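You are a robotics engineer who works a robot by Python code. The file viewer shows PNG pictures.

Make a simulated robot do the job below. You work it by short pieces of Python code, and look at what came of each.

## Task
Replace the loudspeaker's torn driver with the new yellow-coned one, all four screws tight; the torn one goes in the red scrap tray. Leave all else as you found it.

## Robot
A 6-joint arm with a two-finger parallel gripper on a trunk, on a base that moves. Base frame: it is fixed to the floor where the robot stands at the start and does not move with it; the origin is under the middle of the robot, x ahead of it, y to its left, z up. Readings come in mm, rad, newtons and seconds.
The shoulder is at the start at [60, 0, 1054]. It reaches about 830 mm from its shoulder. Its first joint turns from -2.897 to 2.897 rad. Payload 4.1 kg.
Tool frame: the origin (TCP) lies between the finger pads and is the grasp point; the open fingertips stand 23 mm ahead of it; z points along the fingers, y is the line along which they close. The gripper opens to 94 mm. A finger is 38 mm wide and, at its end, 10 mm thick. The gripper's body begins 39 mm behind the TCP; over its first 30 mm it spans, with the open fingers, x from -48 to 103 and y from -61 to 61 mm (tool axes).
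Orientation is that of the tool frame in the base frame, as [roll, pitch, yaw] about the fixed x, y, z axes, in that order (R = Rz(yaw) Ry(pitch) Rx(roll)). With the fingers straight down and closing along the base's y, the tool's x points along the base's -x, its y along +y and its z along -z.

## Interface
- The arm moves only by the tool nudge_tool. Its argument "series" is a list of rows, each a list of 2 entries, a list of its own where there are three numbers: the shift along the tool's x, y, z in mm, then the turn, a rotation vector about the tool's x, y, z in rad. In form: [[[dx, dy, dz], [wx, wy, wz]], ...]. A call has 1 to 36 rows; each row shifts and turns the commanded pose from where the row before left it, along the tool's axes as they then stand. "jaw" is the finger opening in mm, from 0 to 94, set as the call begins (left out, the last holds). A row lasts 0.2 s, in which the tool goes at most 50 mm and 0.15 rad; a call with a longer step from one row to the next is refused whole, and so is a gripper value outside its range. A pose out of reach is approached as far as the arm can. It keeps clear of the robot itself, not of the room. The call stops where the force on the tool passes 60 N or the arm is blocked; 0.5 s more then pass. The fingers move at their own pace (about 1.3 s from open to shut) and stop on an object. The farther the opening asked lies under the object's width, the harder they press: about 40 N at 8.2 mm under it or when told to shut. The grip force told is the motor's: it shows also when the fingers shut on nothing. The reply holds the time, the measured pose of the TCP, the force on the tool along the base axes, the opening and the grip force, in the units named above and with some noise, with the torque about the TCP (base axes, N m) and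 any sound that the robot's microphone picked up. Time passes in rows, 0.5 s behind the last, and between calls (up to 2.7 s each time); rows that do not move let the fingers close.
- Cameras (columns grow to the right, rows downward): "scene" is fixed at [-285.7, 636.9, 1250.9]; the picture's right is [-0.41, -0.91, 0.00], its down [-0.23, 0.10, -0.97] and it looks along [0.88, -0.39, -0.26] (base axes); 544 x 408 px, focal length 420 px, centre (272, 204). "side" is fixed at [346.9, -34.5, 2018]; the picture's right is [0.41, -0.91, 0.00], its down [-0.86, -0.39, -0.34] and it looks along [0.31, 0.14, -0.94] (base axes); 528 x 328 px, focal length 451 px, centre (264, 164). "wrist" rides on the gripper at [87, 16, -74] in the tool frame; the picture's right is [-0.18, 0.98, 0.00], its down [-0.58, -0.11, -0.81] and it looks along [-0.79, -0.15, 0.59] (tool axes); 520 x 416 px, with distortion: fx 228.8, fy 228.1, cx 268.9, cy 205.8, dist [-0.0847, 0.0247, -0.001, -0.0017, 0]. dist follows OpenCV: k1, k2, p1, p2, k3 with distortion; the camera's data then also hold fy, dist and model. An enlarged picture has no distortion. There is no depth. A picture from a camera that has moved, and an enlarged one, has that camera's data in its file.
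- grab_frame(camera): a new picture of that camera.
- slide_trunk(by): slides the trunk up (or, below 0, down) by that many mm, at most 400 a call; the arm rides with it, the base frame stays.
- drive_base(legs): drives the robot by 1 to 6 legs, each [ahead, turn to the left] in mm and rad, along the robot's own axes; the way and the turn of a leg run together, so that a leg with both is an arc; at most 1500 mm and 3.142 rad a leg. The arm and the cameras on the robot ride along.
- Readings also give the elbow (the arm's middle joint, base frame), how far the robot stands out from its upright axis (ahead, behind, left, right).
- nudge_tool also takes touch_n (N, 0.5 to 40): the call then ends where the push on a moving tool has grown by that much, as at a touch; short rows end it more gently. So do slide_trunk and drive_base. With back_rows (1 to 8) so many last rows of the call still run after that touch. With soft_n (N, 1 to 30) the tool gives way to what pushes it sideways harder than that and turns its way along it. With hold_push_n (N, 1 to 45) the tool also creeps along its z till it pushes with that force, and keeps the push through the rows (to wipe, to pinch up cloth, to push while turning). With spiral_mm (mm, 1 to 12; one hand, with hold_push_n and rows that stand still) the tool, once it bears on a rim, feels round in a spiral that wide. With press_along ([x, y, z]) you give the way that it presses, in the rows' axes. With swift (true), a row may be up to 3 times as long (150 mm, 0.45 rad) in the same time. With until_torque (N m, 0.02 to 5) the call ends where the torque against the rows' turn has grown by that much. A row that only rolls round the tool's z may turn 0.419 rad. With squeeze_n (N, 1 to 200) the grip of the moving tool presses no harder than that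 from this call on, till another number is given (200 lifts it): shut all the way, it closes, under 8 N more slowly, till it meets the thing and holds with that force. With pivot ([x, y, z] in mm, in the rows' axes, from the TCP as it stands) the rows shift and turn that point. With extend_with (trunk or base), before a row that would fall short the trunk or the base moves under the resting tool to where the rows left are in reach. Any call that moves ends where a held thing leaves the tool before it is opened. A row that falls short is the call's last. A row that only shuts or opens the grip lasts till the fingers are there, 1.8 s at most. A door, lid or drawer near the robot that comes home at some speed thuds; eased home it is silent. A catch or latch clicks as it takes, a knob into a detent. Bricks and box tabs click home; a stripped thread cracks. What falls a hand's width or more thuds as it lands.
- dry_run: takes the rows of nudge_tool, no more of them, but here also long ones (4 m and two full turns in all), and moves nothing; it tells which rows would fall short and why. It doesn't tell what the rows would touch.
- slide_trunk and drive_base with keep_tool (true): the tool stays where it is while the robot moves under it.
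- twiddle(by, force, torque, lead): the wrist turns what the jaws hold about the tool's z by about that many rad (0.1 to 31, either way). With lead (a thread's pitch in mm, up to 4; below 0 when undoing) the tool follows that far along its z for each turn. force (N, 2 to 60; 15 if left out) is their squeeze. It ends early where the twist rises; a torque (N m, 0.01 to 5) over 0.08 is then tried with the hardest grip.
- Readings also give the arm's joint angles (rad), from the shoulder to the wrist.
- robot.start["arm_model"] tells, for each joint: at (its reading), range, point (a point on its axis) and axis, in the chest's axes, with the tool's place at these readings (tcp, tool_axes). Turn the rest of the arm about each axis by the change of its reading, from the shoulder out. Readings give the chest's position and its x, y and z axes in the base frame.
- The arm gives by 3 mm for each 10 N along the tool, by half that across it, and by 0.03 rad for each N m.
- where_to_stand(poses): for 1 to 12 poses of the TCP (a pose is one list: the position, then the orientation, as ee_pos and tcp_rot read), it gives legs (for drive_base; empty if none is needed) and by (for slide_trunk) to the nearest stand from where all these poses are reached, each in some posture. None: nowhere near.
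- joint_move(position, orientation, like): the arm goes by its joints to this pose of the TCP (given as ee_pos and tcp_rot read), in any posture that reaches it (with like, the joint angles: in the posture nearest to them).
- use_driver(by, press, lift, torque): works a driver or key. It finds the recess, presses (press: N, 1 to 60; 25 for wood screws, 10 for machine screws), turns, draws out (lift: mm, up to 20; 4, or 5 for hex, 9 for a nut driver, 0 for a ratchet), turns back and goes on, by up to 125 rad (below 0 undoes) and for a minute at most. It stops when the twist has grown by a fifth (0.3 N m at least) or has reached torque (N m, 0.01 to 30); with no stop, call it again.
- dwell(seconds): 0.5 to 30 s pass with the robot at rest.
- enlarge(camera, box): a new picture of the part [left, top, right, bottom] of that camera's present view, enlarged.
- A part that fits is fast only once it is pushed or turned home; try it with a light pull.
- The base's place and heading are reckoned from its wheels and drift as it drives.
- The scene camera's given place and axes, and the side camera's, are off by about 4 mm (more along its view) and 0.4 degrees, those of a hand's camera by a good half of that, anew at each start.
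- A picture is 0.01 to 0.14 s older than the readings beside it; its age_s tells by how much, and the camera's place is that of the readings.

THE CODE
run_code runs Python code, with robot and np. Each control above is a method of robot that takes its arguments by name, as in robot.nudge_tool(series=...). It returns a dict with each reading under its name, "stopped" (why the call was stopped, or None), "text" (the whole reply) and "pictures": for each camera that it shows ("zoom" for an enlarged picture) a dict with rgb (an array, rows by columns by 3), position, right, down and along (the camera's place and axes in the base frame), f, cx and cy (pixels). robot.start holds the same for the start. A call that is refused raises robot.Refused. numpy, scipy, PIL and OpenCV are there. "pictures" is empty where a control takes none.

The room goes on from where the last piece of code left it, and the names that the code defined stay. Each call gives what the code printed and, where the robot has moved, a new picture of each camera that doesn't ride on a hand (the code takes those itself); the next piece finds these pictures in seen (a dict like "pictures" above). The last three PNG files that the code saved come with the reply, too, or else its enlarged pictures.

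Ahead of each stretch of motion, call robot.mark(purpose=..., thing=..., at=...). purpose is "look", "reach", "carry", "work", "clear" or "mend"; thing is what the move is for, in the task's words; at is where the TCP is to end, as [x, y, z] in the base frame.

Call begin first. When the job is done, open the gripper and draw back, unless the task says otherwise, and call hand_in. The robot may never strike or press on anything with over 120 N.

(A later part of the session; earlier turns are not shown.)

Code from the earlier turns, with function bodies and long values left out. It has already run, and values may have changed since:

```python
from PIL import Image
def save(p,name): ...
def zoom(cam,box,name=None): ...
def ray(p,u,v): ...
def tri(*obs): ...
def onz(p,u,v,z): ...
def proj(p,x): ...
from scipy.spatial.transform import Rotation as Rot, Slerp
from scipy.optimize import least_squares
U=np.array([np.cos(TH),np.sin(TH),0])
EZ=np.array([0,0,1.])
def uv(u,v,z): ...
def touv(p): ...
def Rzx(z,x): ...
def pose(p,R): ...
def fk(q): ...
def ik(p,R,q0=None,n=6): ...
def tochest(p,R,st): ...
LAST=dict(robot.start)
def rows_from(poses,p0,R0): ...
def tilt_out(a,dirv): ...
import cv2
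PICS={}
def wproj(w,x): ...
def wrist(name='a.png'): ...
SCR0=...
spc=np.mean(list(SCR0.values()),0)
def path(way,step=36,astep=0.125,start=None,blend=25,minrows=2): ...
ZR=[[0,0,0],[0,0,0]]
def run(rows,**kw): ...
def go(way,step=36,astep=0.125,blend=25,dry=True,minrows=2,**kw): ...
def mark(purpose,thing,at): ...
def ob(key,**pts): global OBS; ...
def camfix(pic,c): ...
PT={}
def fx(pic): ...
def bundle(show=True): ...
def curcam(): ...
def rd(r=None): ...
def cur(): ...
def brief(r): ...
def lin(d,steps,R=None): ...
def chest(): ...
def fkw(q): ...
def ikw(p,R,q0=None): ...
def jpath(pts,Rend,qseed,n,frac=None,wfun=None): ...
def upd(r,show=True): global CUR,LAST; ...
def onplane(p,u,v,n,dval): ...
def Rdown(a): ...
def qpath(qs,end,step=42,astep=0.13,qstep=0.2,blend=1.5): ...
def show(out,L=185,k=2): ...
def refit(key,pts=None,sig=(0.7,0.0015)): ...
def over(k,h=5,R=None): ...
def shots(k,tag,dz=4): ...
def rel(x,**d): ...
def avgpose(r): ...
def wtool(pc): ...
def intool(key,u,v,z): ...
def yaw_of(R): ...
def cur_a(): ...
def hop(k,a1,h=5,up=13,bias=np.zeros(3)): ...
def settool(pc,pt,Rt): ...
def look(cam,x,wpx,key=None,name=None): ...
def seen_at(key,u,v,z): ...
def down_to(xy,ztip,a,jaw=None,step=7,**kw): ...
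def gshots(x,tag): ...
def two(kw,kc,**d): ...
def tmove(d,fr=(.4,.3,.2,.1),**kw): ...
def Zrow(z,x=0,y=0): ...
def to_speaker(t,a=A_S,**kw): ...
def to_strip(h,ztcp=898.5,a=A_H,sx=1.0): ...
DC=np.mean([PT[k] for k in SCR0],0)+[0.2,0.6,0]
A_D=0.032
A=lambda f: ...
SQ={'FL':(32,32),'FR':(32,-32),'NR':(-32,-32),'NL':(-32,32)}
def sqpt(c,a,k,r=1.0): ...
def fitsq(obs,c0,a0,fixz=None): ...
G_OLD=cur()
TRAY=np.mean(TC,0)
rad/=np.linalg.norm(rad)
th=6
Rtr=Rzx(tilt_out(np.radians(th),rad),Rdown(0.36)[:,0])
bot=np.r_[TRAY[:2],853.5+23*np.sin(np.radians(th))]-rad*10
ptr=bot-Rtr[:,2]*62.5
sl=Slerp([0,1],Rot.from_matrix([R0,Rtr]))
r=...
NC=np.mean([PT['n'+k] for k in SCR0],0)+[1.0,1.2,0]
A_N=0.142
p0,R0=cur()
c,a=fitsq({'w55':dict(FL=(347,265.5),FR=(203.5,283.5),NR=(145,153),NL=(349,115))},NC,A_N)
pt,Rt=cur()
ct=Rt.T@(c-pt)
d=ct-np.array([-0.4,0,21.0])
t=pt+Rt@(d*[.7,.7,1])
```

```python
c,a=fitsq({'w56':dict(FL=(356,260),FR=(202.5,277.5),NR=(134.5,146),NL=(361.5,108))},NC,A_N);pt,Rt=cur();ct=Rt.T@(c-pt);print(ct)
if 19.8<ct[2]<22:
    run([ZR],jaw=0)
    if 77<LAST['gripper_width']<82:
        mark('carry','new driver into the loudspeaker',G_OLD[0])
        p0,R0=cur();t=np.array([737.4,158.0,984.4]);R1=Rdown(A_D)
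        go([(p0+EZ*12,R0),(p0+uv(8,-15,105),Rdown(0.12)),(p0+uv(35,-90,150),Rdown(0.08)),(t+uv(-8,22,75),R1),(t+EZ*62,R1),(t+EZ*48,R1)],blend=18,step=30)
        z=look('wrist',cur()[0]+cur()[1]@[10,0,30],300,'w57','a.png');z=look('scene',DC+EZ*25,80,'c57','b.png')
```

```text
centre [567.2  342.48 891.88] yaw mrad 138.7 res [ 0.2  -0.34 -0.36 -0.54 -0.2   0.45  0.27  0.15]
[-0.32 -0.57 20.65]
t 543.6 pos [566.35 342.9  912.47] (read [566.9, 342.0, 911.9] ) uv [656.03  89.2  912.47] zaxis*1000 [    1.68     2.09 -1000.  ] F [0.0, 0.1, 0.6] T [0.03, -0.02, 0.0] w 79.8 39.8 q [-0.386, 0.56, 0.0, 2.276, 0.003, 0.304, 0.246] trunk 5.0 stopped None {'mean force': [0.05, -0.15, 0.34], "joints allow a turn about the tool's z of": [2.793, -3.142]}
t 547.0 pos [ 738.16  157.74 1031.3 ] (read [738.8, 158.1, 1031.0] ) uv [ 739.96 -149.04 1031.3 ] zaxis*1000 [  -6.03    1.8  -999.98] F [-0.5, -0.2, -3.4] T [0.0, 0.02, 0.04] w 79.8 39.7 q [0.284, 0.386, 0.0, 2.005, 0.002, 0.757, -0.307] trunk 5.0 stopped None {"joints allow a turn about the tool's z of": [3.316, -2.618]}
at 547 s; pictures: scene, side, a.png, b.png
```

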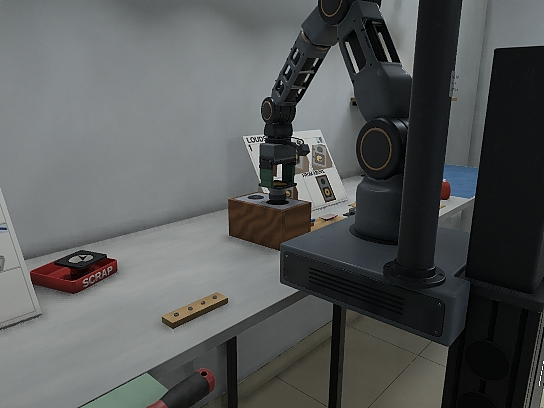

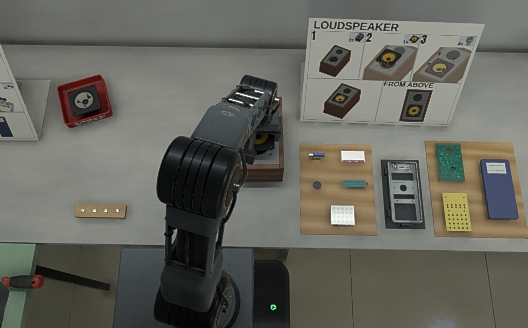

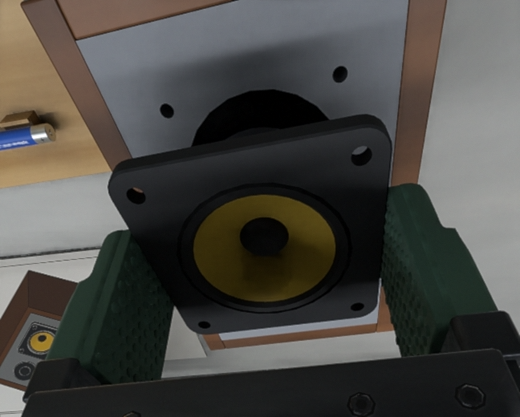

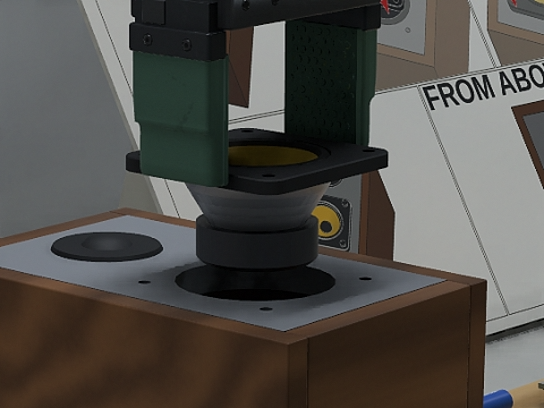

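```python
c,a=fitsq({'w57':dict(FL=(357.5,307),FR=(204,325),NR=(135.5,195),NL=(361.5,155.5))},cur()[0]-EZ*20,A_D);pt,Rt=cur();print(Rt.T@(c-pt),yaw_of(Rt))
def cent(key,px,r=12,dark=True,it=3):
    g=cv2.GaussianBlur(PICS[key]['rgb'].astype(np.float32).mean(2),(0,0),0.8);px=np.array(px,float)
    Y,X=np.mgrid[:g.shape[0],:g.shape[1]]
    for _ in range(it):
        D=np.hypot(X-px[0],Y-px[1]);bg=np.median(g[(D>r)&(D<r+3)]);lo=np.percentile(g[D<r],4);m=(D<r)&(g<bg-(bg-lo)*0.4)
        px=np.array([X[m].mean(),Y[m].mean()])
    return px
E={k:cent('s_empty',p,14) for k,p in dict(FL=(152,78),FR=(387,75),NR=(391,294),NL=(153,298)).items()};print(E)
ce,ae=fitsq({'s_empty':E},DC,A_D,959.8)
for key in ('s_old','s_old2'):
    ks=['FL','FR','NL']+(['NR'] if key=='s_old2' else [])
    O={k:cent(key,proj(fx(key),sqpt(ce+EZ*6,ae,k)),14) for k in ks};print(O)
    fitsq({key:O},DC,A_D,965.8)
Ec={k:cent('c_empty',proj(fx('c_empty'),sqpt(ce,ae,k)),12) for k in SQ};print(Ec)
fitsq({'s_empty':E,'c_empty':Ec},DC,A_D)
Oc={k:cent('c_old2',proj(fx('c_old2'),sqpt(ce+EZ*6,ae,k)),11) for k in ('NL',)};print(Oc)
fitsq({'s_old2':O,'c_old2':Oc},DC,A_D)
save(PICS['s_old2'],'a.png');save(PICS['c_old2'],'b.png');save(PICS['c_empty'],'c.png')
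```

```text
centre [ 738.41  157.77 1010.81] yaw mrad 31.2 res [-0.3   0.01 -0.18  0.29  0.28  0.18  0.06 -0.36]
[-0.34 -0.16 20.49] 0.029696361308671978
{'FL': array([152.25,  78.06]), 'FR': array([386.61,  74.79]), 'NR': array([391.33, 293.74]), 'NL': array([152.47, 297.22])}
centre [736.68 157.35 959.8 ] yaw mrad 30.7 res [-0.06 -0.06  0.07 -0.13  0.03  0.1  -0.04  0.08]
{'FL': array([151.27,  69.28]), 'FR': array([386.75,  65.8 ]), 'NL': array([151.77, 289.19])}
centre [736.69 157.33 965.8 ] yaw mrad 31.5 res [-0.02 -0.09  0.14 -0.14 -0.12  0.22]
{'FL': array([151.29,  69.23]), 'FR': array([386.8 ,  65.76]), 'NL': array([151.74, 289.2 ]), 'NR': array([391.68, 285.77])}
centre [736.69 157.34 965.8 ] yaw mrad 31.2 res [-0.03 -0.09  0.1  -0.09 -0.13  0.17  0.06  0.  ]
{'FL': array([108.89, 237.48]), 'FR': array([252.46, 206.56]), 'NR': array([424.21, 232.73]), 'NL': array([282.59, 275.07])}
centre [736.88 157.45 959.34] yaw mrad 31.3 res [-0.11 -0.05 -0.09 -0.26  0.02 -0.13  0.05 -0.02 -0.33  2.07  0.25 -7.63
  0.46  2.08  0.05  3.31]
{'NL': array([282.92, 259.99])}
centre [737.11 157.53 964.57] yaw mrad 32.1 res [ 0.08  0.26 -0.06  0.08  0.2   0.27  0.1  -0.09 -0.58 -0.23]
at 547 s; pictures: a.png, b.png, c.png
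```

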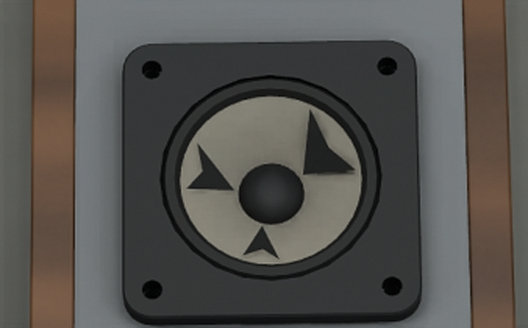

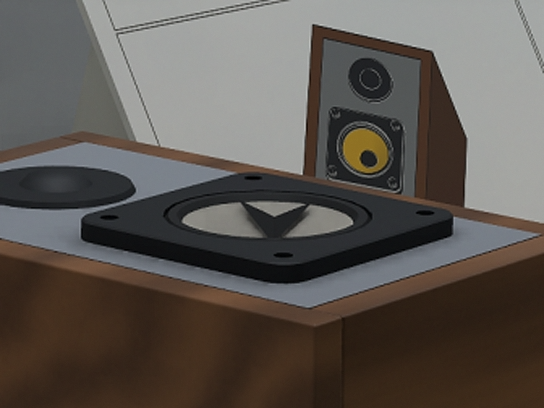

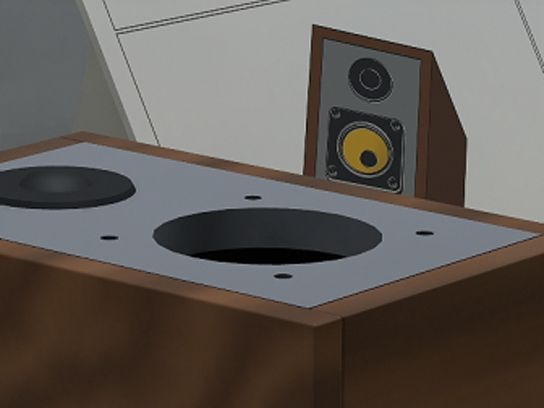

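```python
down_to([737.7,157.85],984.2+4-23,0.0305,step=12)
z=look('wrist',DC,300,'w58','a.png');z=look('scene',spc,56,'c58','b.png')
Image.fromarray(PICS['w51']['rgb']).save('c.png')
print({k:(PICS[k]['f'],PICS[k]['cx'],PICS[k]['cy']) for k in ('w51','w52','w57','w58')})
```

```text
t 548.8 pos [737.97 158.51 988.55] (read [737.2, 158.8, 989.1] ) uv [ 740.1  -148.26  988.55] zaxis*1000 [   0.32   -3.87 -999.99] F [-0.1, 0.4, -2.2] T [0.03, 0.01, 0.0] w 79.8 40.0 q [0.281, 0.482, 0.0, 2.023, -0.007, 0.637, -0.298] trunk 5.0 stopped None {"joints allow a turn about the tool's z of": [3.316, -2.618]}
{'w51': (372.7, 256.5, 282.5), 'w52': (372.7, 256.5, 282.5), 'w57': (370.7, 261.7, 326.0), 'w58': (372.1, 258.2, 293.0)}
at 549 s; pictures: scene, side, a.png, b.png, c.png
```

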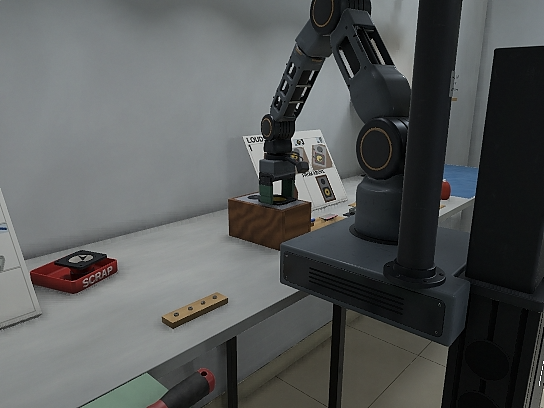

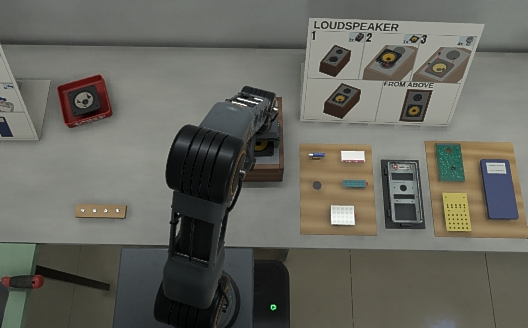

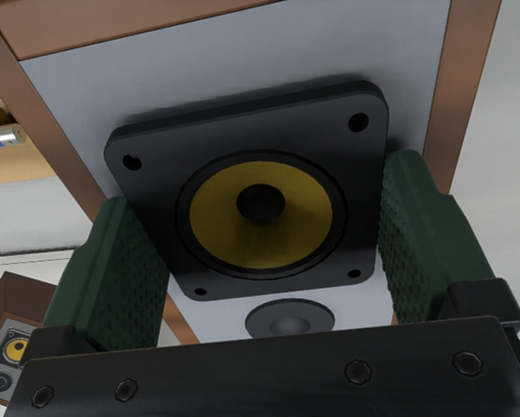

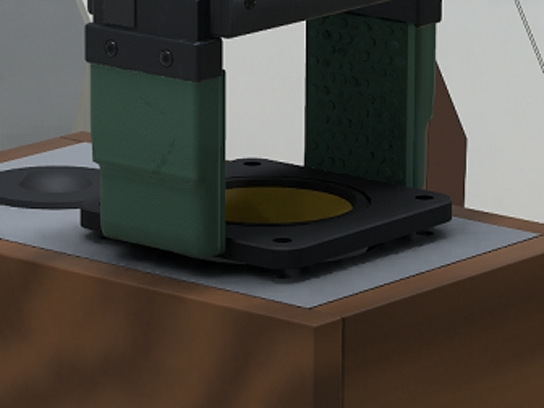

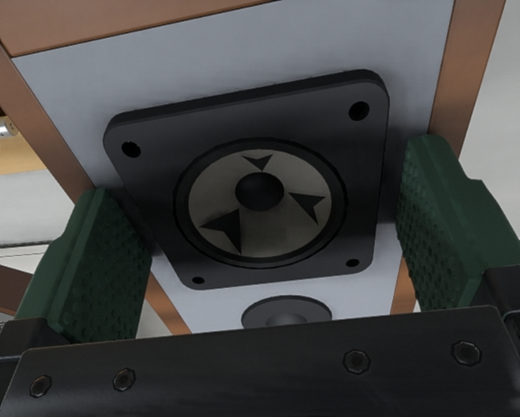

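```python
from scipy.ndimage import map_coordinates, gaussian_filter
def projN(p,X):
    r=X-np.array(p['position']);z=r@p['along']
    return np.c_[p['cx']+p['f']*(r@p['right'])/z,p['cy']+p['f']*(r@p['down'])/z]
cREF,aREF=fitsq({'w51':dict(FL=(352,263),FR=(198,281),NR=(131,149),NL=(358.5,111))},DC,A_D)
def align(key,polys,ref='w51',zpl=None):
    zpl=cREF[2]-6.1 if zpl is None else zpl
    M=np.zeros(PICS[ref]['rgb'].shape[:2],np.uint8)
    for p in polys: cv2.fillPoly(M,[np.array(p,np.int32)],1)
    vv,uu=np.nonzero(M);A=fx(ref);X=np.array([onz(A,u,v,zpl) for u,v in zip(uu,vv)]);x=np.r_[np.zeros(6),1,0];B=fx(key)
    for s in (4,2,1):
        I=gaussian_filter(PICS[ref]['rgb'].astype(float),(s,s,0));J=gaussian_filter(PICS[key]['rgb'].astype(float),(s,s,0))
        def f(x):
            q=projN(camfix(B,x[:6]*[1,1,1,.001,.001,.001]),X)
            return np.r_[np.concatenate([x[6]*map_coordinates(J[...,ch],[q[:,1],q[:,0]],order=1,mode='nearest')+x[7]-I[vv,uu,ch] for ch in (0,2)])/12,x[3:6]/1.5]
        r=least_squares(f,x,loss='soft_l1',diff_step=None);x=r.x
    print('align',x,np.sqrt(np.mean(r.fun**2))*12);return camfix(B,x[:6]*[1,1,1,.001,.001,.001])
POLY=[[(6,20),(150,8),(490,8),(465,110),(415,110),(415,50),(90,90),(85,165),(62,165),(6,70)],[(240,305),(335,296),(335,318),(240,322)],[(150,275),(165,275),(200,325),(180,325)]]
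def pnp(pc,d):
    def f(x): return np.concatenate([proj(pc,sqpt(x[:3],x[3],k))-px for k,px in d.items()])
    r=least_squares(f,np.r_[cREF,aREF]);return r.x,r.fun
H51={k:cent('w51',p,r) for k,(p,r) in dict(FL=((352,263),9),FR=((198,281),9),NR=((131,149),12),NL=((358.5,111),13)).items()}
H58={k:cent('w58',p,r) for k,(p,r) in dict(FL=((353.5,273.5),9),FR=((200,291.5),9),NR=((131.5,162),12),NL=((358,122),13)).items()};print(H51,H58)
x0,f0=pnp(fx('w51'),H51);x1,f1=pnp(align('w58',POLY),H58);print('offset uv',touv(x1[:3]-x0[:3]),'yaw',1000*(x1[3]-x0[3]),f0,f1)
```

```text
centre [737.94 157.97 963.73] yaw mrad 32.0 res [ 0.08 -0.05 -0.14 -0.6  -0.19  0.39  0.21  0.04]
{'FL': array([352.13, 262.43]), 'FR': array([197.81, 279.9 ]), 'NR': array([130.85, 149.36]), 'NL': array([358.36, 110.74])} {'FL': array([353.87, 273.21]), 'FR': array([200.07, 291.28]), 'NR': array([131.63, 162.5 ]), 'NL': array([357.87, 122.24])}
align [-0.74 -0.05  0.34 -0.4   0.57  0.74  1.05 -1.31] 5.884885322199363
offset uv [ 0.9  -0.54  4.08] yaw 1.4236178692254298 [-0.13  0.1   0.17  0.18  0.04 -0.14 -0.05 -0.05] [ 0.04  0.54  0.34  0.26  0.15 -0.5  -0.37 -0.07]
at 549 s; pictures: none, as the robot has not moved
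```

```python
run(lin(uv(-0.6,0.4,-1.0),[1])+lin(-EZ,[0.8]*9),touch_n=5)
z=look('wrist',DC,300,'w59','a.png');z=look('scene',spc,56,'c59','b.png')
def holes_in(key):
    pt,Rt=PICS[key]['tool'];out={}
    for k,r in dict(FL=9,FR=9,NR=12,NL=13).items():
        out[k]=cent(key,proj(fx(key),sqpt(pt+Rt@[-0.3,-0.1,20.5],yaw_of(Rt),k)),r)
    return out
def seat_err(key):
    x1,f1=pnp(align(key,POLY),holes_in(key));print('offset uv',touv(x1[:3]-x0[:3]),'yaw',1000*(x1[3]-x0[3]),f1);return x1-x0
e=seat_err('w59')
```

```text
t 551.0 pos [737.01 158.05 984.17] (read [736.3, 158.1, 984.1] ) uv [ 739.04 -148.29  984.17] zaxis*1000 [    0.54    -1.18 -1000.  ] F [0.2, 0.0, -2.2] T [0.05, 0.02, 0.01] w 79.8 39.7 q [0.281, 0.489, 0.0, 2.025, -0.003, 0.627, -0.3] trunk 5.0 stopped stopped in row 8: the force on the tool changed by as much as was asked; the commanded pose now lies on the row's line, as far along as the tool got {"joints allow a turn about the tool's z of": [3.316, -2.618], 'stopped in row 8': "the force on the tool changed by as much as was asked; the commanded pose now lies on the row's line, as far along as the tool got"}
align [-0.3   0.69  0.41  0.44 -0.42 -0.6   0.96 -1.09] 5.303521514446231
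offset uv [ 0.32 -0.3   0.17] yaw 0.34227987664033066 [ 0.09  0.3   0.18  0.16  0.09 -0.33 -0.25 -0.  ]
at 551 s; pictures: scene, side, a.png, b.png
```

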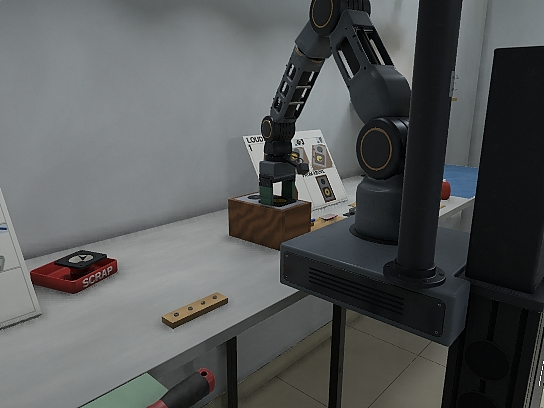

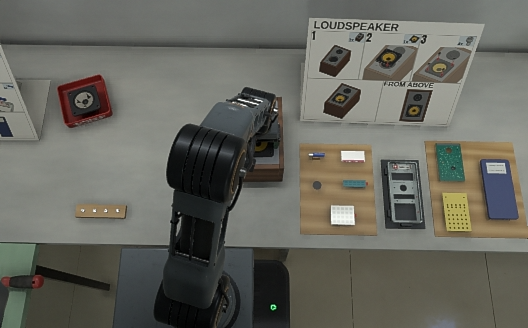

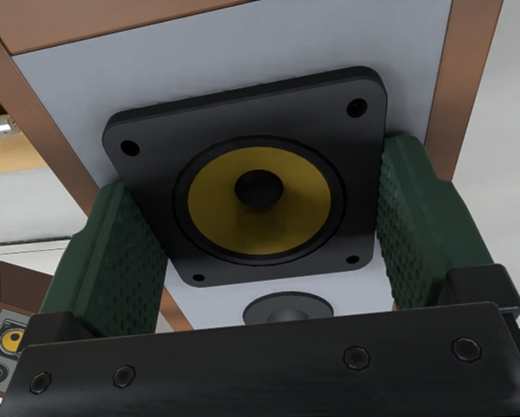

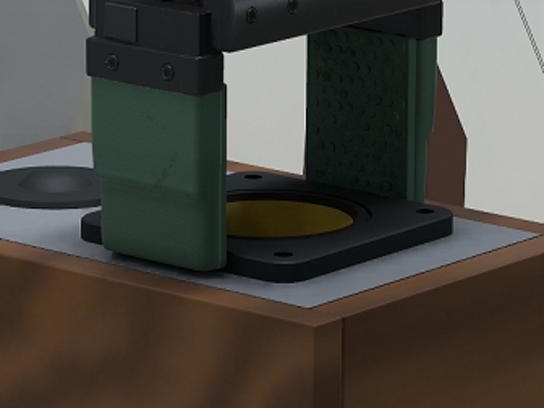

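```python
run(lin(uv(-0.28,0.28,-0.3),[1]))
z=look('wrist',DC,300,'w60','a.png');z=look('scene',spc,56,'c60','b.png')
e=seat_err('w60')
```

```text
t 551.2 pos [736.96 158.04 984.24] (read [736.3, 158.1, 984.2] ) uv [ 738.98 -148.29  984.24] zaxis*1000 [    0.61    -1.71 -1000.  ] F [0.4, 0.5, -2.0] T [0.03, 0.0, -0.03] w 79.8 39.9 q [0.281, 0.489, 0.0, 2.025, -0.005, 0.627, -0.298] trunk 5.0 stopped None {"joints allow a turn about the tool's z of": [3.316, -2.618]}
align [-0.27  0.65  0.48  0.24 -0.3  -1.29  0.94 -1.39] 5.289142717712483
offset uv [ 0.31 -0.29  0.19] yaw 0.3012590974740964 [ 0.07  0.32  0.19  0.12  0.08 -0.3  -0.23 -0.01]
at 551 s; pictures: scene, side, a.png, b.png
```

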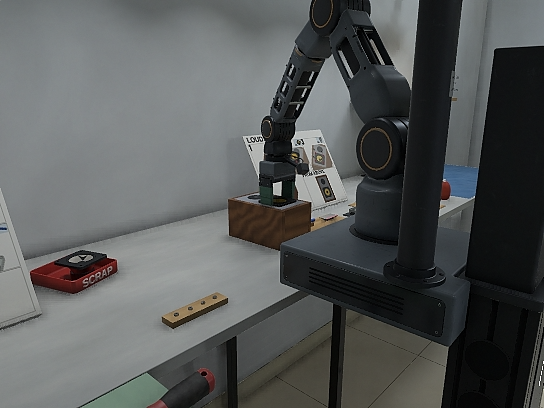

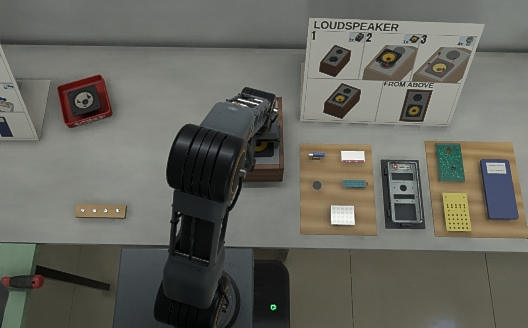

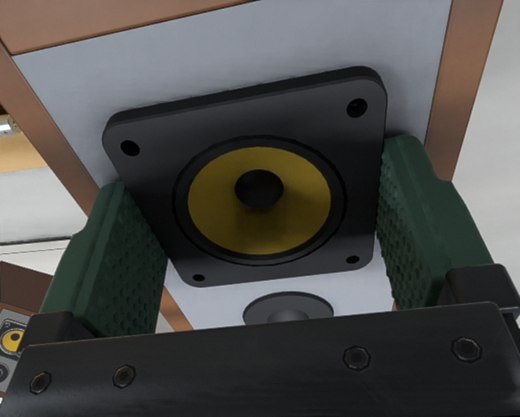

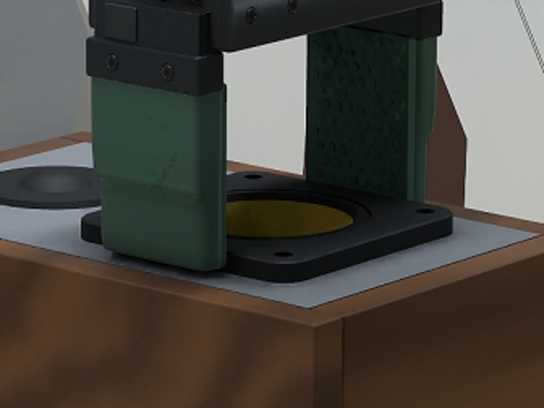

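```python
run(lin(uv(-0.22,0.22,-0.1),[1]))
z=look('wrist',DC,300,'w61');z=look('scene',spc,56,'c61','b.png')
e=seat_err('w61')
```

```text
t 551.8 pos [735.91 157.74 985.25] (read [735.4, 157.8, 986.4] ) uv [ 737.91 -148.14  985.25] zaxis*1000 [    1.09    -2.72 -1000.  ] F [-0.5, -0.2, -2.5] T [0.05, -0.05, 0.0] w 79.8 39.9 q [0.281, 0.487, 0.0, 2.03, -0.005, 0.625, -0.298] trunk 5.0 stopped None {"joints allow a turn about the tool's z of": [3.316, -2.618]}
align [-0.61 -0.25  0.7   1.17  1.03  0.45  0.96 -0.41] 4.844158678403538
offset uv [-1.2  -0.23  0.24] yaw 0.4639029103090872 [ 0.04  0.29  0.18  0.21  0.11 -0.32 -0.24 -0.03]
at 552 s; pictures: scene, side, b.png
```

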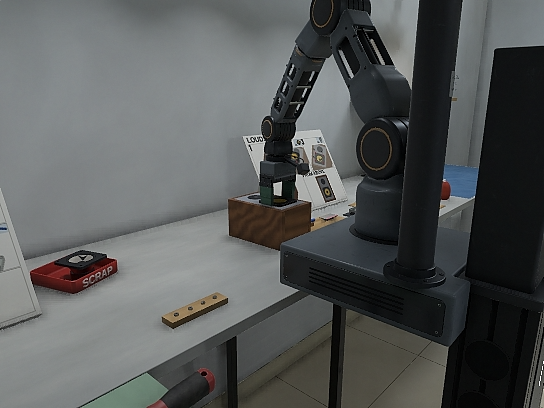

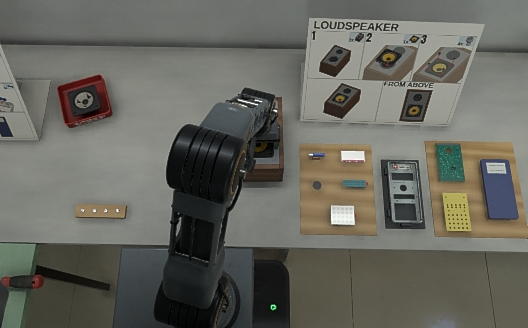

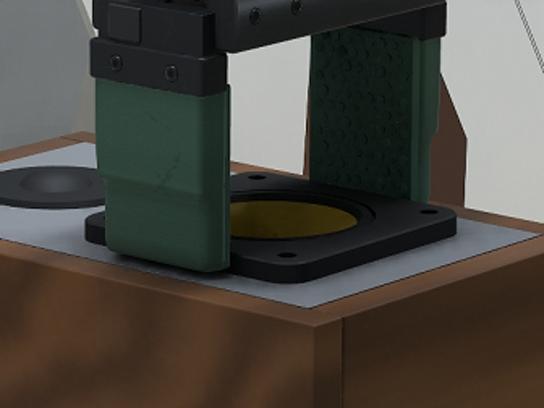

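```python
run(lin(uv(0.4,0.05,-0.15),[1]))
z=look('wrist',DC,300,'w62');z=look('scene',spc,56,'c62','b.png')
e=seat_err('w62')
```

```text
t 552.2 pos [736.48 159.24 984.73] (read [736.2, 159.5, 985.0] ) uv [ 739.02 -146.99  984.73] zaxis*1000 [   0.55   -3.87 -999.99] F [0.1, -0.3, -2.7] T [0.01, -0.03, 0.02] w 79.8 39.7 q [0.279, 0.487, 0.0, 2.028, -0.007, 0.627, -0.297] trunk 5.0 stopped None {"joints allow a turn about the tool's z of": [3.316, -2.618]}
align [-0.8   0.1   0.35  0.51 -0.53  1.27  0.97 -0.51] 5.789223372791639
offset uv [-0.22  0.54  0.32] yaw 0.9563085764639767 [ 0.02  0.52  0.27  0.12  0.12 -0.35 -0.3  -0.1 ]
at 552 s; pictures: scene, side, b.png
```

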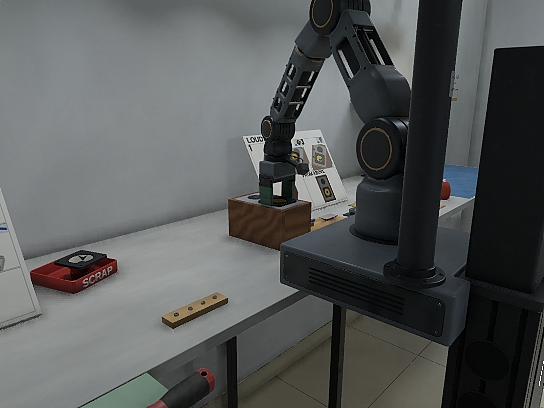

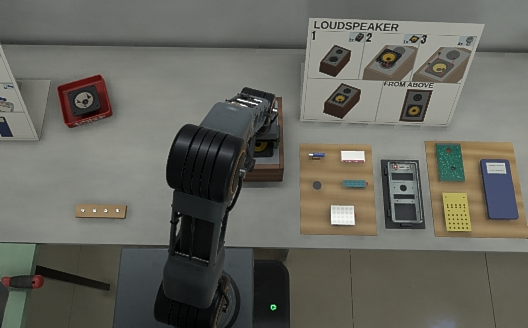

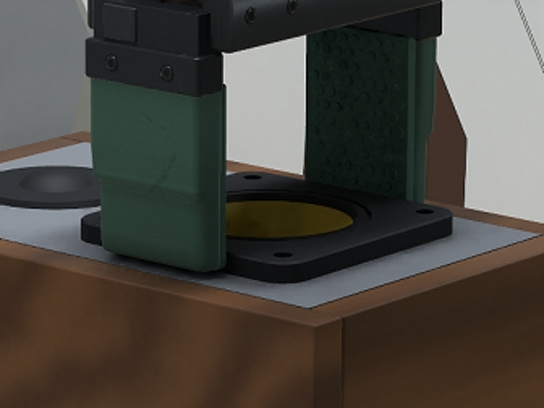

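```python
run(lin(uv(0.0,-0.35,-0.3),[1])+lin(-EZ*0.5,[1]))
z=look('wrist',DC,300,'w63');z=look('scene',spc,56,'c63','b.png')
e=seat_err('w63')
```

```text
t 552.8 pos [737.25 157.56 984.78] (read [736.3, 157.3, 984.9] ) uv [ 739.06 -148.84  984.78] zaxis*1000 [    1.11    -0.94 -1000.  ] F [0.2, 0.0, -0.3] T [0.11, -0.02, -0.02] w 79.8 39.6 q [0.283, 0.489, 0.0, 2.026, -0.003, 0.625, -0.302] trunk 5.0 stopped None {"joints allow a turn about the tool's z of": [3.316, -2.618]}
align [-0.43  0.03  0.41  0.34 -0.04 -1.06  0.95 -1.25] 4.585367297383618
offset uv [-0.05 -0.9   0.24] yaw 0.8986155701860288 [ 0.15  0.3   0.2  -0.01 -0.01 -0.29 -0.21  0.07]
at 553 s; pictures: scene, side, b.png
```

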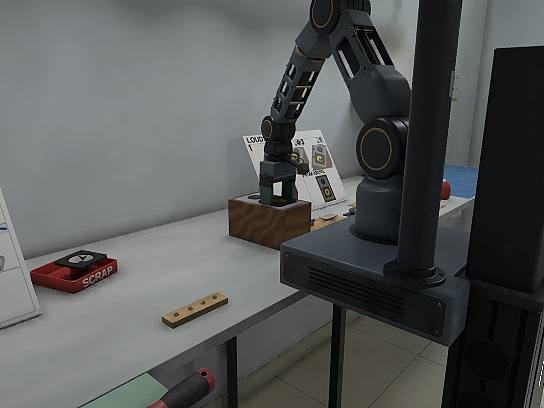

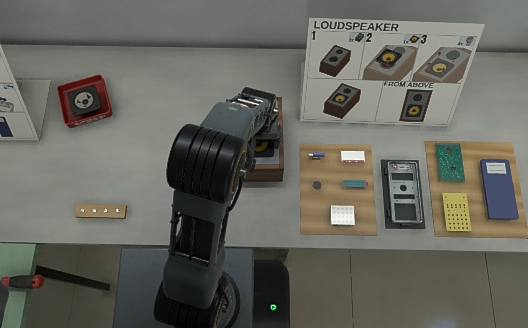

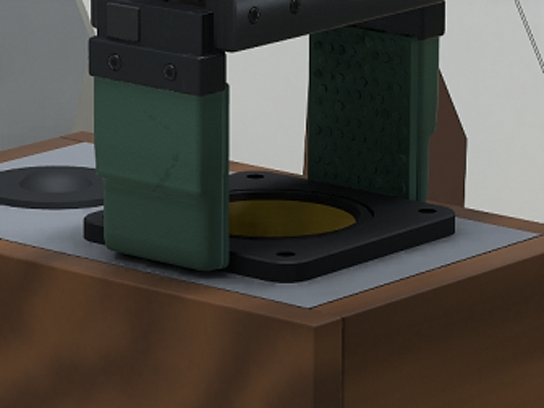

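```python
tg=uv(0.277,0.961,0)
run(lin(tg,[-0.85,0.35,0.3]))
z=look('wrist',DC,300,'w64');z=look('scene',spc,56,'c64','b.png')
e=seat_err('w64')
```

```text
t 553.5 pos [737.28 157.5  984.71] (read [736.3, 157.3, 984.8] ) uv [ 739.07 -148.91  984.71] zaxis*1000 [    1.12     0.75 -1000.  ] F [-0.3, 0.1, 0.1] T [0.08, -0.03, -0.02] w 79.8 39.7 q [0.284, 0.489, 0.0, 2.026, 0.0, 0.625, -0.305] trunk 5.0 stopped None {"joints allow a turn about the tool's z of": [3.316, -2.618]}
align [-0.43 -0.1   0.43 -0.13  0.31 -1.04  0.91 -1.79] 4.584032235919481
offset uv [-0.08 -0.87  0.11] yaw 0.45282440554429704 [ 0.05  0.22  0.12 -0.01  0.02 -0.15 -0.13 -0.01]
at 554 s; pictures: scene, side, b.png
```

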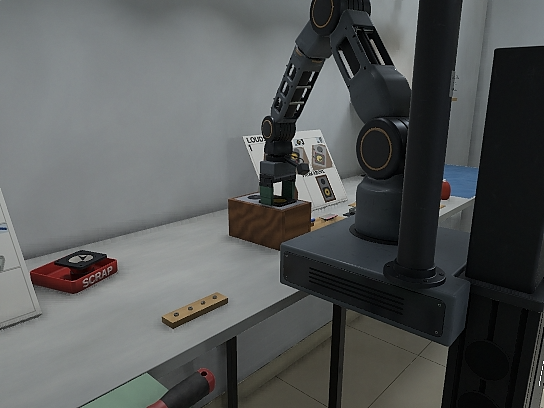

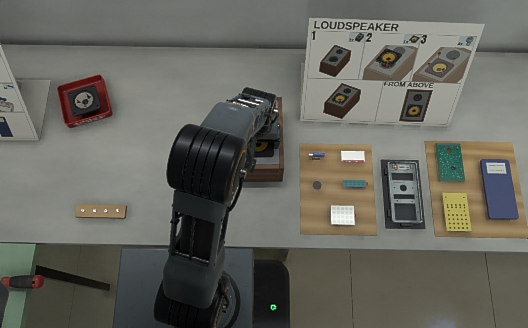

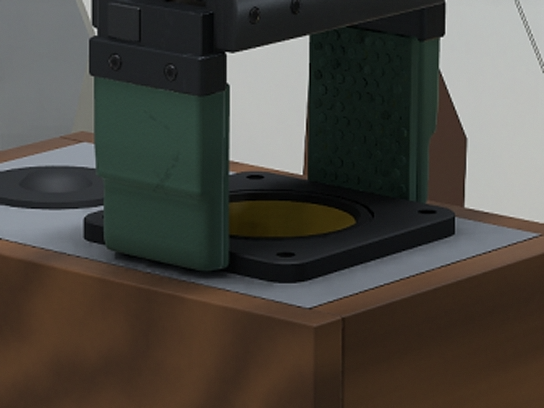

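```python
run(lin(tg,[0.3,0.3]))
z=look('wrist',DC,300,'w65');z=look('scene',spc,56,'c65','b.png')
e=seat_err('w65')
```

```text
t 554.3 pos [736.22 158.24 984.59] (read [736.9, 158.6, 984.7] ) uv [ 738.39 -147.81  984.59] zaxis*1000 [    0.22    -0.76 -1000.  ] F [-1.0, -0.1, -0.6] T [0.13, -0.03, 0.0] w 79.8 39.2 q [0.281, 0.487, 0.0, 2.03, -0.002, 0.625, -0.302] trunk 5.0 stopped None {"joints allow a turn about the tool's z of": [3.316, -2.618]}
align [-0.51  0.12  0.36 -0.2  -0.79 -0.36  0.95 -0.8 ] 5.116168029886031
offset uv [-0.7  -0.01  0.23] yaw 1.1957336429592667 [ 0.05  0.3   0.28  0.15  0.02 -0.36 -0.23  0.04]
at 554 s; pictures: scene, side, b.png
```

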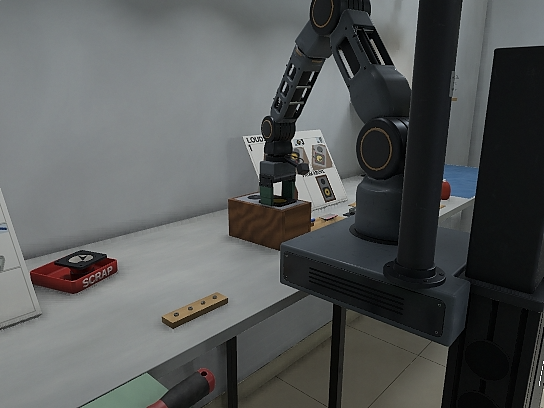

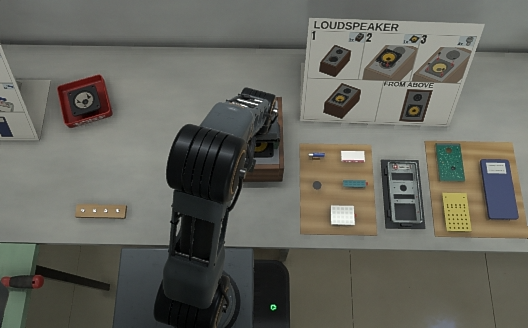

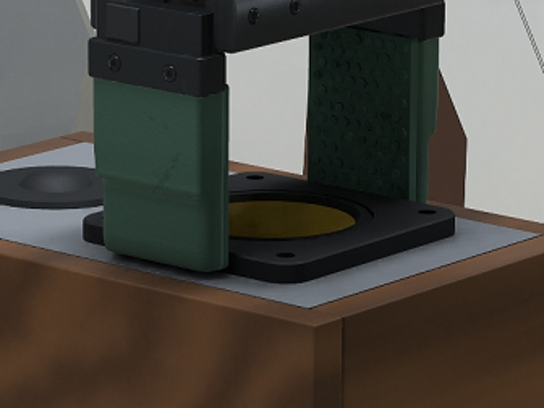

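```python
run(lin(U,[0.35]))
z=look('wrist',DC,300,'w66');z=look('scene',spc,56,'c66','b.png')
e=seat_err('w66')
```

```text
t 554.8 pos [737.97 158.12 984.69] (read [737.8, 157.6, 984.7] ) uv [ 739.94 -148.61  984.69] zaxis*1000 [    0.65     0.35 -1000.  ] F [-2.1, 0.4, 0.9] T [0.16, -0.02, 0.05] w 79.8 39.8 q [0.281, 0.49, 0.0, 2.023, 0.0, 0.627, -0.304] trunk 5.0 stopped None {"joints allow a turn about the tool's z of": [3.316, -2.618]}
align [ 0.33 -0.28  0.19 -0.59 -1.66 -0.54  0.98 -0.62] 5.708293030473802
offset uv [ 0.63 -0.02  0.12] yaw 1.2043435869244778 [ 0.11  0.21  0.15 -0.03 -0.02 -0.2  -0.15  0.06]
at 555 s; pictures: scene, side, b.png
```

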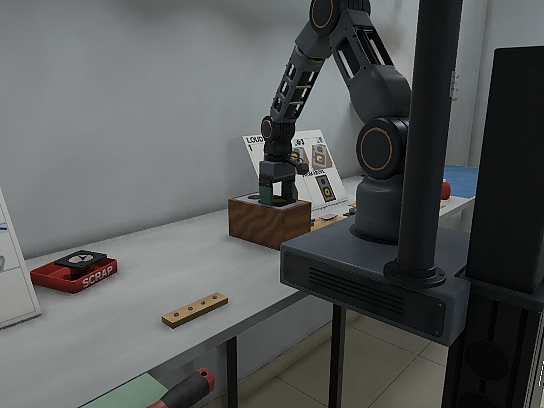

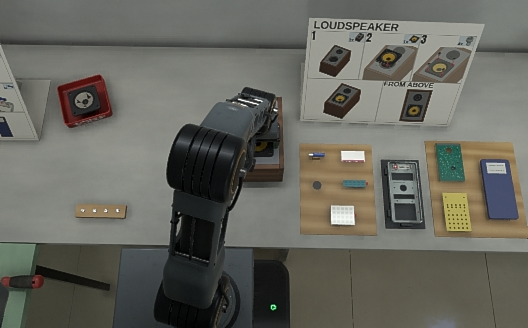

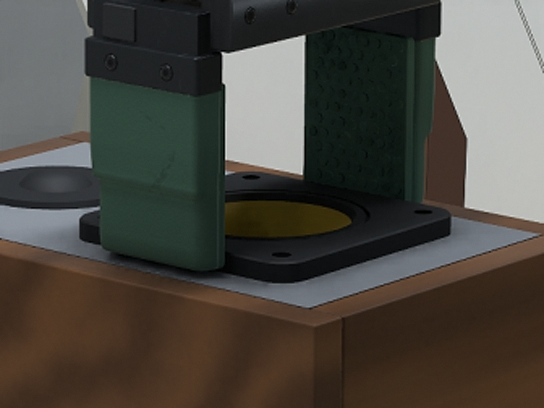

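```python
run(lin(-U*0.15-EZ*0.3,[1]))
z=look('wrist',DC,300,'w67');z=look('scene',spc,56,'c67','b.png')
e=seat_err('w67')
```

```text
t 555.1 pos [738.03 158.15 984.72] (read [737.9, 157.6, 984.7] ) uv [ 740.01 -148.61  984.72] zaxis*1000 [    0.56     0.4  -1000.  ] F [-1.1, -0.8, 0.0] T [0.18, -0.03, 0.04] w 79.8 39.3 q [0.281, 0.49, 0.0, 2.023, 0.0, 0.627, -0.304] trunk 5.0 stopped None {"joints allow a turn about the tool's z of": [3.316, -2.618]}
align [ 0.34 -0.31  0.23 -0.31 -0.98  0.44  0.95 -0.98] 5.899573961978593
offset uv [0.7  0.1  0.09] yaw 0.476495473880012 [ 0.04  0.18  0.14  0.04  0.01 -0.17 -0.12  0.02]
at 555 s; pictures: scene, side, b.png
```

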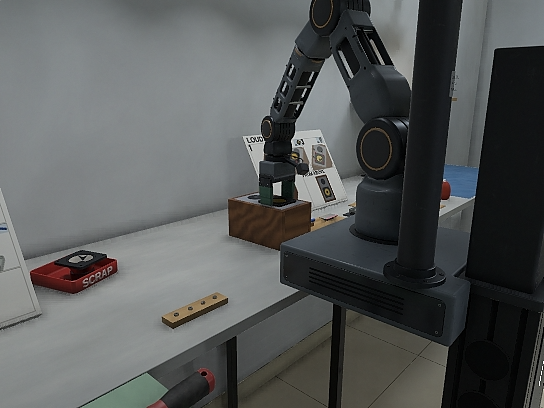

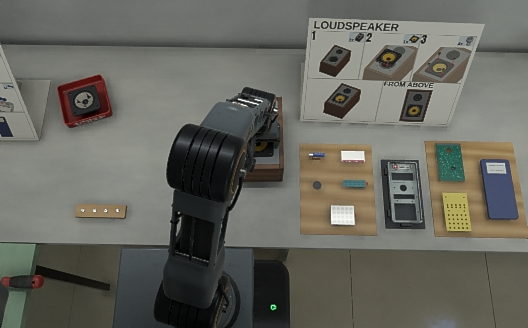

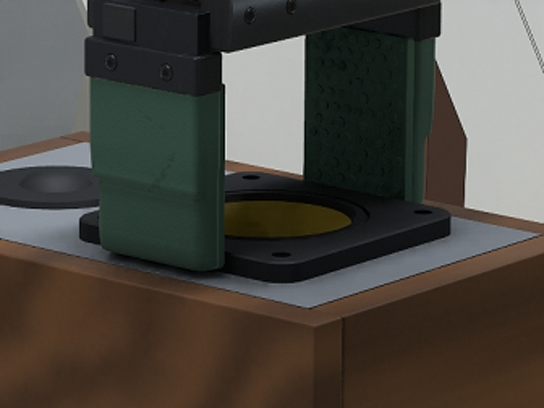

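```python
run(lin(-U*0.15,[1]))
z=look('wrist',DC,300,'w68');z=look('scene',spc,56,'c68','b.png')
e=seat_err('w68')
```

```text
t 555.4 pos [738.   158.08 984.66] (read [737.8, 157.5, 984.7] ) uv [ 739.96 -148.66  984.66] zaxis*1000 [    0.57     0.49 -1000.  ] F [-0.3, 0.5, -1.2] T [0.11, -0.02, -0.03] w 79.8 39.8 q [0.281, 0.49, 0.0, 2.023, 0.0, 0.627, -0.304] trunk 5.0 stopped None {"joints allow a turn about the tool's z of": [3.316, -2.618]}
align [ 0.43 -0.27  0.21 -0.33 -1.32  0.57  1.06  0.66] 5.93861255733336
offset uv [0.65 0.09 0.08] yaw -0.19065931065542774 [ 0.03  0.19  0.12  0.03  0.03 -0.15 -0.12 -0.01]
at 555 s; pictures: scene, side, b.png
```

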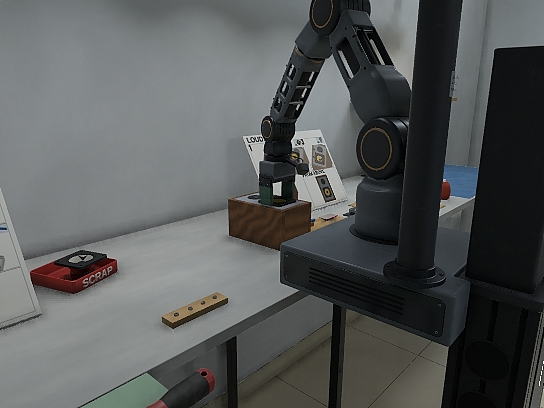

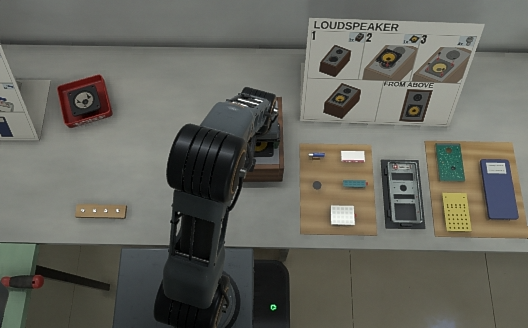

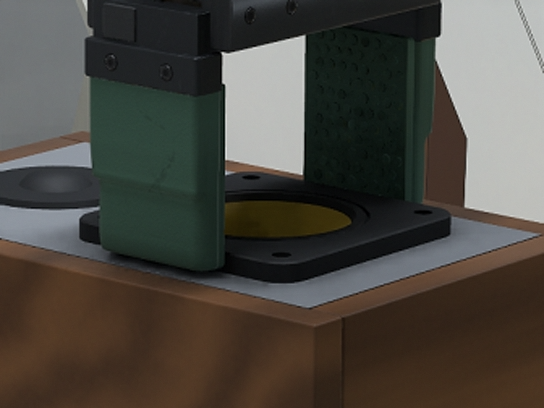

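```python
for i in range(3):
    ee=e[:3].copy();ee[2]=0
    if np.linalg.norm(ee)<0.45: break
    run(lin(-ee/np.linalg.norm(ee)*0.2,[1]))
    z=look('wrist',DC,300,'w69');e=seat_err('w69')
z=look('scene',spc,56,'c69','b.png')
```

```text
t 556.0 pos [736.7  158.08 984.57] (read [737.0, 158.2, 983.6] ) uv [ 738.76 -148.14  984.57] zaxis*1000 [   -0.5      0.73 -1000.  ] F [-1.1, -0.1, 0.6] T [0.19, -0.03, -0.01] w 79.8 39.8 q [0.283, 0.489, 0.0, 2.028, 0.0, 0.625, -0.304] trunk 5.0 stopped None {"joints allow a turn about the tool's z of": [3.316, -2.618]}
align [-0.23 -0.27  0.15 -0.95  0.85 -0.15  1.08  1.04] 5.38264835483211
offset uv [-0.61  0.26  0.09] yaw -0.8853264029114669 [-0.06  0.12  0.12  0.14  0.05 -0.14 -0.08 -0.04]
t 556.3 pos [736.75 158.36 984.84] (read [737.0, 158.2, 983.6] ) uv [ 738.92 -147.91  984.84] zaxis*1000 [    0.38     0.9  -1000.  ] F [-0.7, -0.3, 0.2] T [0.13, -0.01, 0.02] w 79.8 39.1 q [0.281, 0.487, 0.0, 2.028, 0.0, 0.625, -0.304] trunk 5.0 stopped None {"joints allow a turn about the tool's z of": [3.316, -2.618]}
align [-0.37 -0.45  0.21  0.14 -0.02  0.36  0.98 -0.34] 5.3893272595382165
offset uv [-0.61  0.24  0.05] yaw -0.13571492369582328 [-0.    0.22  0.16  0.05  0.03 -0.17 -0.12 -0.02]
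t 556.8 pos [736.45 157.88 984.66] (read [736.7, 157.7, 983.6] ) uv [ 738.45 -148.23  984.66] zaxis*1000 [    0.23     1.19 -1000.  ] F [0.9, 1.3, -1.0] T [0.11, -0.04, -0.02] w 79.8 39.3 q [0.283, 0.487, 0.0, 2.03, 0.002, 0.623, -0.305] trunk 5.0 stopped None {"joints allow a turn about the tool's z of": [3.316, -2.618]}
align [-0.45 -0.27  0.17  0.14  1.12  0.67  1.04  0.53] 4.972404031226953
offset uv [-1.   -0.    0.02] yaw -1.8398981830451202 [-0.05  0.12  0.14  0.16  0.04 -0.17 -0.1  -0.03]
at 557 s; pictures: scene, side, b.png
```

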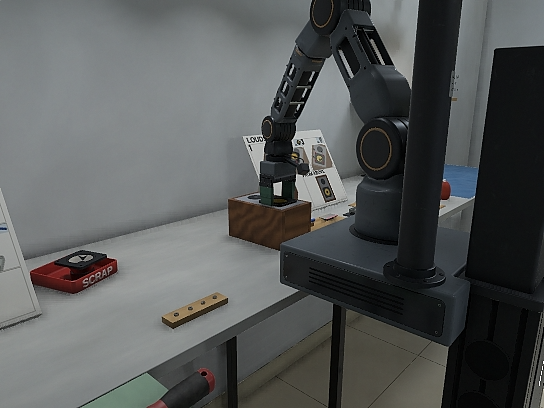

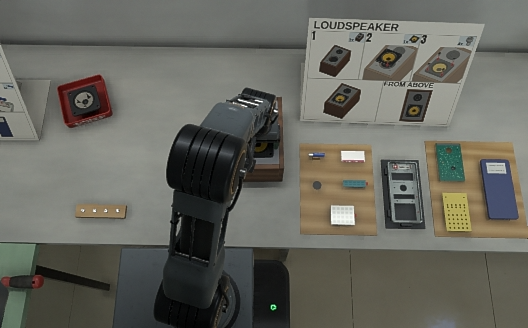

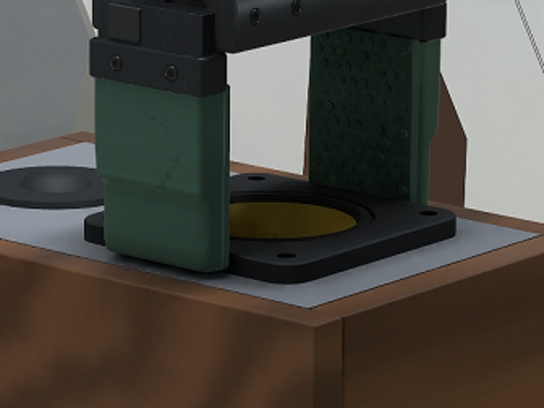

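```python
for d in (uv(0.35,0.14,0.3),uv(-0.3,0,-0.4),uv(0.05,0,0.5)):
    run(lin(d,[1]))
    z=look('wrist',DC,300,'w70');e=seat_err('w70')
    if np.linalg.norm(e[:2])<0.5: break
z=look('scene',spc,56,'c70','b.png')
```

```text
t 557.1 pos [735.56 157.78 984.9 ] (read [735.3, 157.7, 985.4] ) uv [ 737.6  -147.97  984.9 ] zaxis*1000 [    0.79     1.08 -1000.  ] F [-0.5, -0.3, 0.5] T [0.06, 0.13, 0.01] w 79.8 40.1 q [0.283, 0.487, 0.0, 2.032, 0.0, 0.623, -0.305] trunk 5.0 stopped None {"joints allow a turn about the tool's z of": [3.316, -2.618]}
align [-0.7   0.07  0.89  1.04  0.53  0.99  0.98 -0.32] 4.901059408752758
offset uv [-1.18 -0.17  0.04] yaw -1.3723096320641879 [-0.21  0.07  0.12  0.33  0.12 -0.12 -0.05 -0.13]
t 557.6 pos [737.34 158.   984.86] (read [738.5, 158.2, 985.5] ) uv [ 739.32 -148.47  984.86] zaxis*1000 [   -0.34     0.15 -1000.  ] F [-0.7, -0.8, -0.3] T [0.13, -0.01, 0.02] w 79.8 39.7 q [0.283, 0.489, 0.0, 2.026, 0.0, 0.627, -0.305] trunk 5.0 stopped None {"joints allow a turn about the tool's z of": [3.316, -2.618]}
align [-0.08 -0.48  0.39 -0.9  -0.09  0.35  0.96 -0.74] 5.50869227370954
offset uv [ 0.04 -0.08  0.04] yaw 0.44070181294252053 [-0.16  0.14  0.2   0.21  0.05 -0.16 -0.07 -0.08]
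at 558 s; pictures: scene, side, b.png
```

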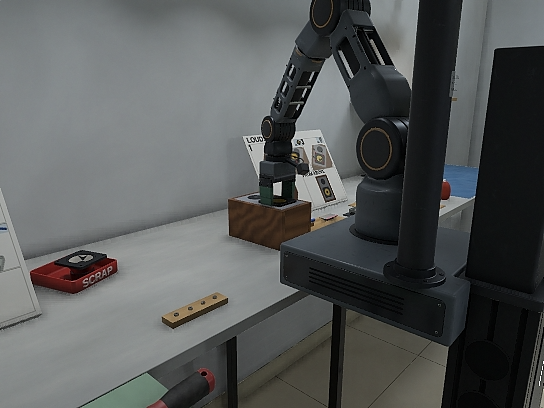

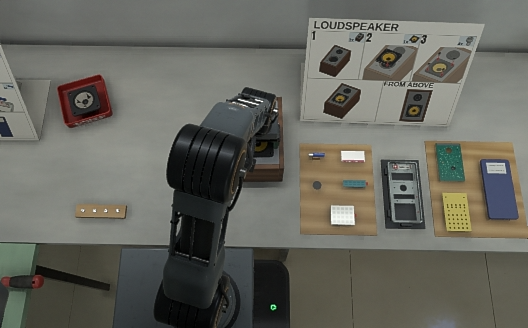

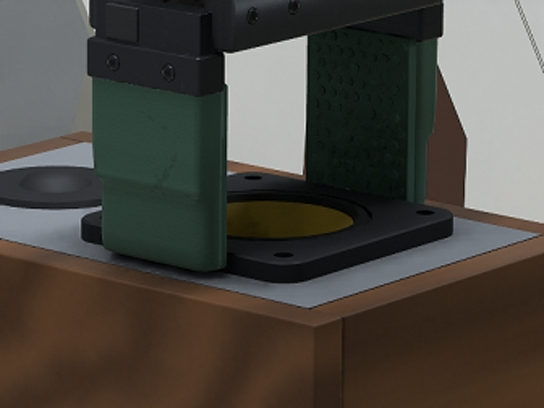

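```python
mark('clear','new driver',cur()[0]+EZ*30)
run([ZR],jaw=94)
SH_={'h4':np.array([446.3,431.0,866.3]),'h3':np.array([434.7,458.4,866.3]),'h2':np.array([422.9,486.0,866.3]),'h1':np.array([411.3,513.4,866.3])}
A_P=-0.52
def to_pick(h,ztcp=897,a=A_P,first=True,**kw):
    p0,R0=cur();a0=cur_a();t=np.r_[SH_[h][:2],ztcp];u0=touv(p0);ut=touv(t);A=lambda f:Rdown(a0+(a-a0)*f)
    way=([(p0+EZ*9,R0),(p0+EZ*24,R0)] if first else [])+[(uv(u0[0]*.7+ut[0]*.3,-30,1022),A(.35)),(uv(ut[0]+12,ut[1]-40,955),A(.95)),(t+EZ*16,A(1)),(t+EZ*3,A(1))]
    return run(path(way,blend=16)+[Zrow(2),Zrow(1)],**kw)
run([Zrow(-4),Zrow(-9),Zrow(-11)])
mark('reach','screw in the strip',SH_['h4']+EZ*19.6)
to_pick('h4',first=False,jaw=18)
gshots(SH_['h4'],'71');print(proj(fx('w71'),SH_['h4']))
def flange_off(ks=('FL','FR','NR','NL'),name='c.png'):
    look('side',spc,56,'s_new',name)
    O={k:cent('s_new',proj(fx('s_new'),sqpt(ce+EZ*6,ae,k)),14) for k in ks}
    for k in ks: print(k,touv(onz(fx('s_new'),*O[k],965.8)-sqpt(ce+EZ*6,ae,k)))
flange_off()
```

```text
t 558.3 pos [737.02 158.34 983.17] (read [737.0, 158.5, 983.3] ) uv [ 739.15 -148.04  983.17] zaxis*1000 [   -0.03     0.7  -1000.  ] F [0.2, -0.8, 0.7] T [0.02, 0.01, 0.02] w 93.6 0.0 q [0.283, 0.492, 0.0, 2.026, 0.002, 0.623, -0.305] trunk 5.0 stopped None {'mean force': [-0.16, -0.08, 0.53], "joints allow a turn about the tool's z of": [3.316, -2.618]}
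t 559.4 pos [ 738.47  157.28 1007.8 ] (read [738.7, 157.3, 1007.4] ) uv [ 740.07 -149.58 1007.8 ] zaxis*1000 [    1.76     0.85 -1000.  ] F [0.1, 0.1, -0.7] T [0.0, 0.02, 0.0] w 93.6 0.1 q [0.284, 0.435, 0.0, 2.019, 0.0, 0.686, -0.307] trunk 5.0 stopped None {"joints allow a turn about the tool's z of": [3.316, -2.618]}
t 563.0 pos [444.55 431.96 895.27] (read [444.1, 432.3, 894.8] ) uv [579.74 219.38 895.27] zaxis*1000 [    0.36    -1.92 -1000.  ] F [-0.6, -0.8, -0.7] T [0.0, 0.0, -0.01] w 17.8 0.1 q [-0.831, 0.635, 0.0, 2.213, 0.0, 0.295, 1.358] trunk 5.0 stopped None {"joints allow a turn about the tool's z of": [1.571, -4.363]}
axis at tips in wrist [262.17 243.65] at -4 [262.36 266.7 ] scene near tip mid [258.6  290.83] x [234.51 258.36]
[258.92 222.53]
FL [0.01 0.05 0.  ]
FR [0.14 0.11 0.  ]
NR [ 0.23 -0.08  0.  ]
NL [ 0.07 -0.13  0.  ]
at 563 s; pictures: scene, side, a.png, b.png, c.png
```

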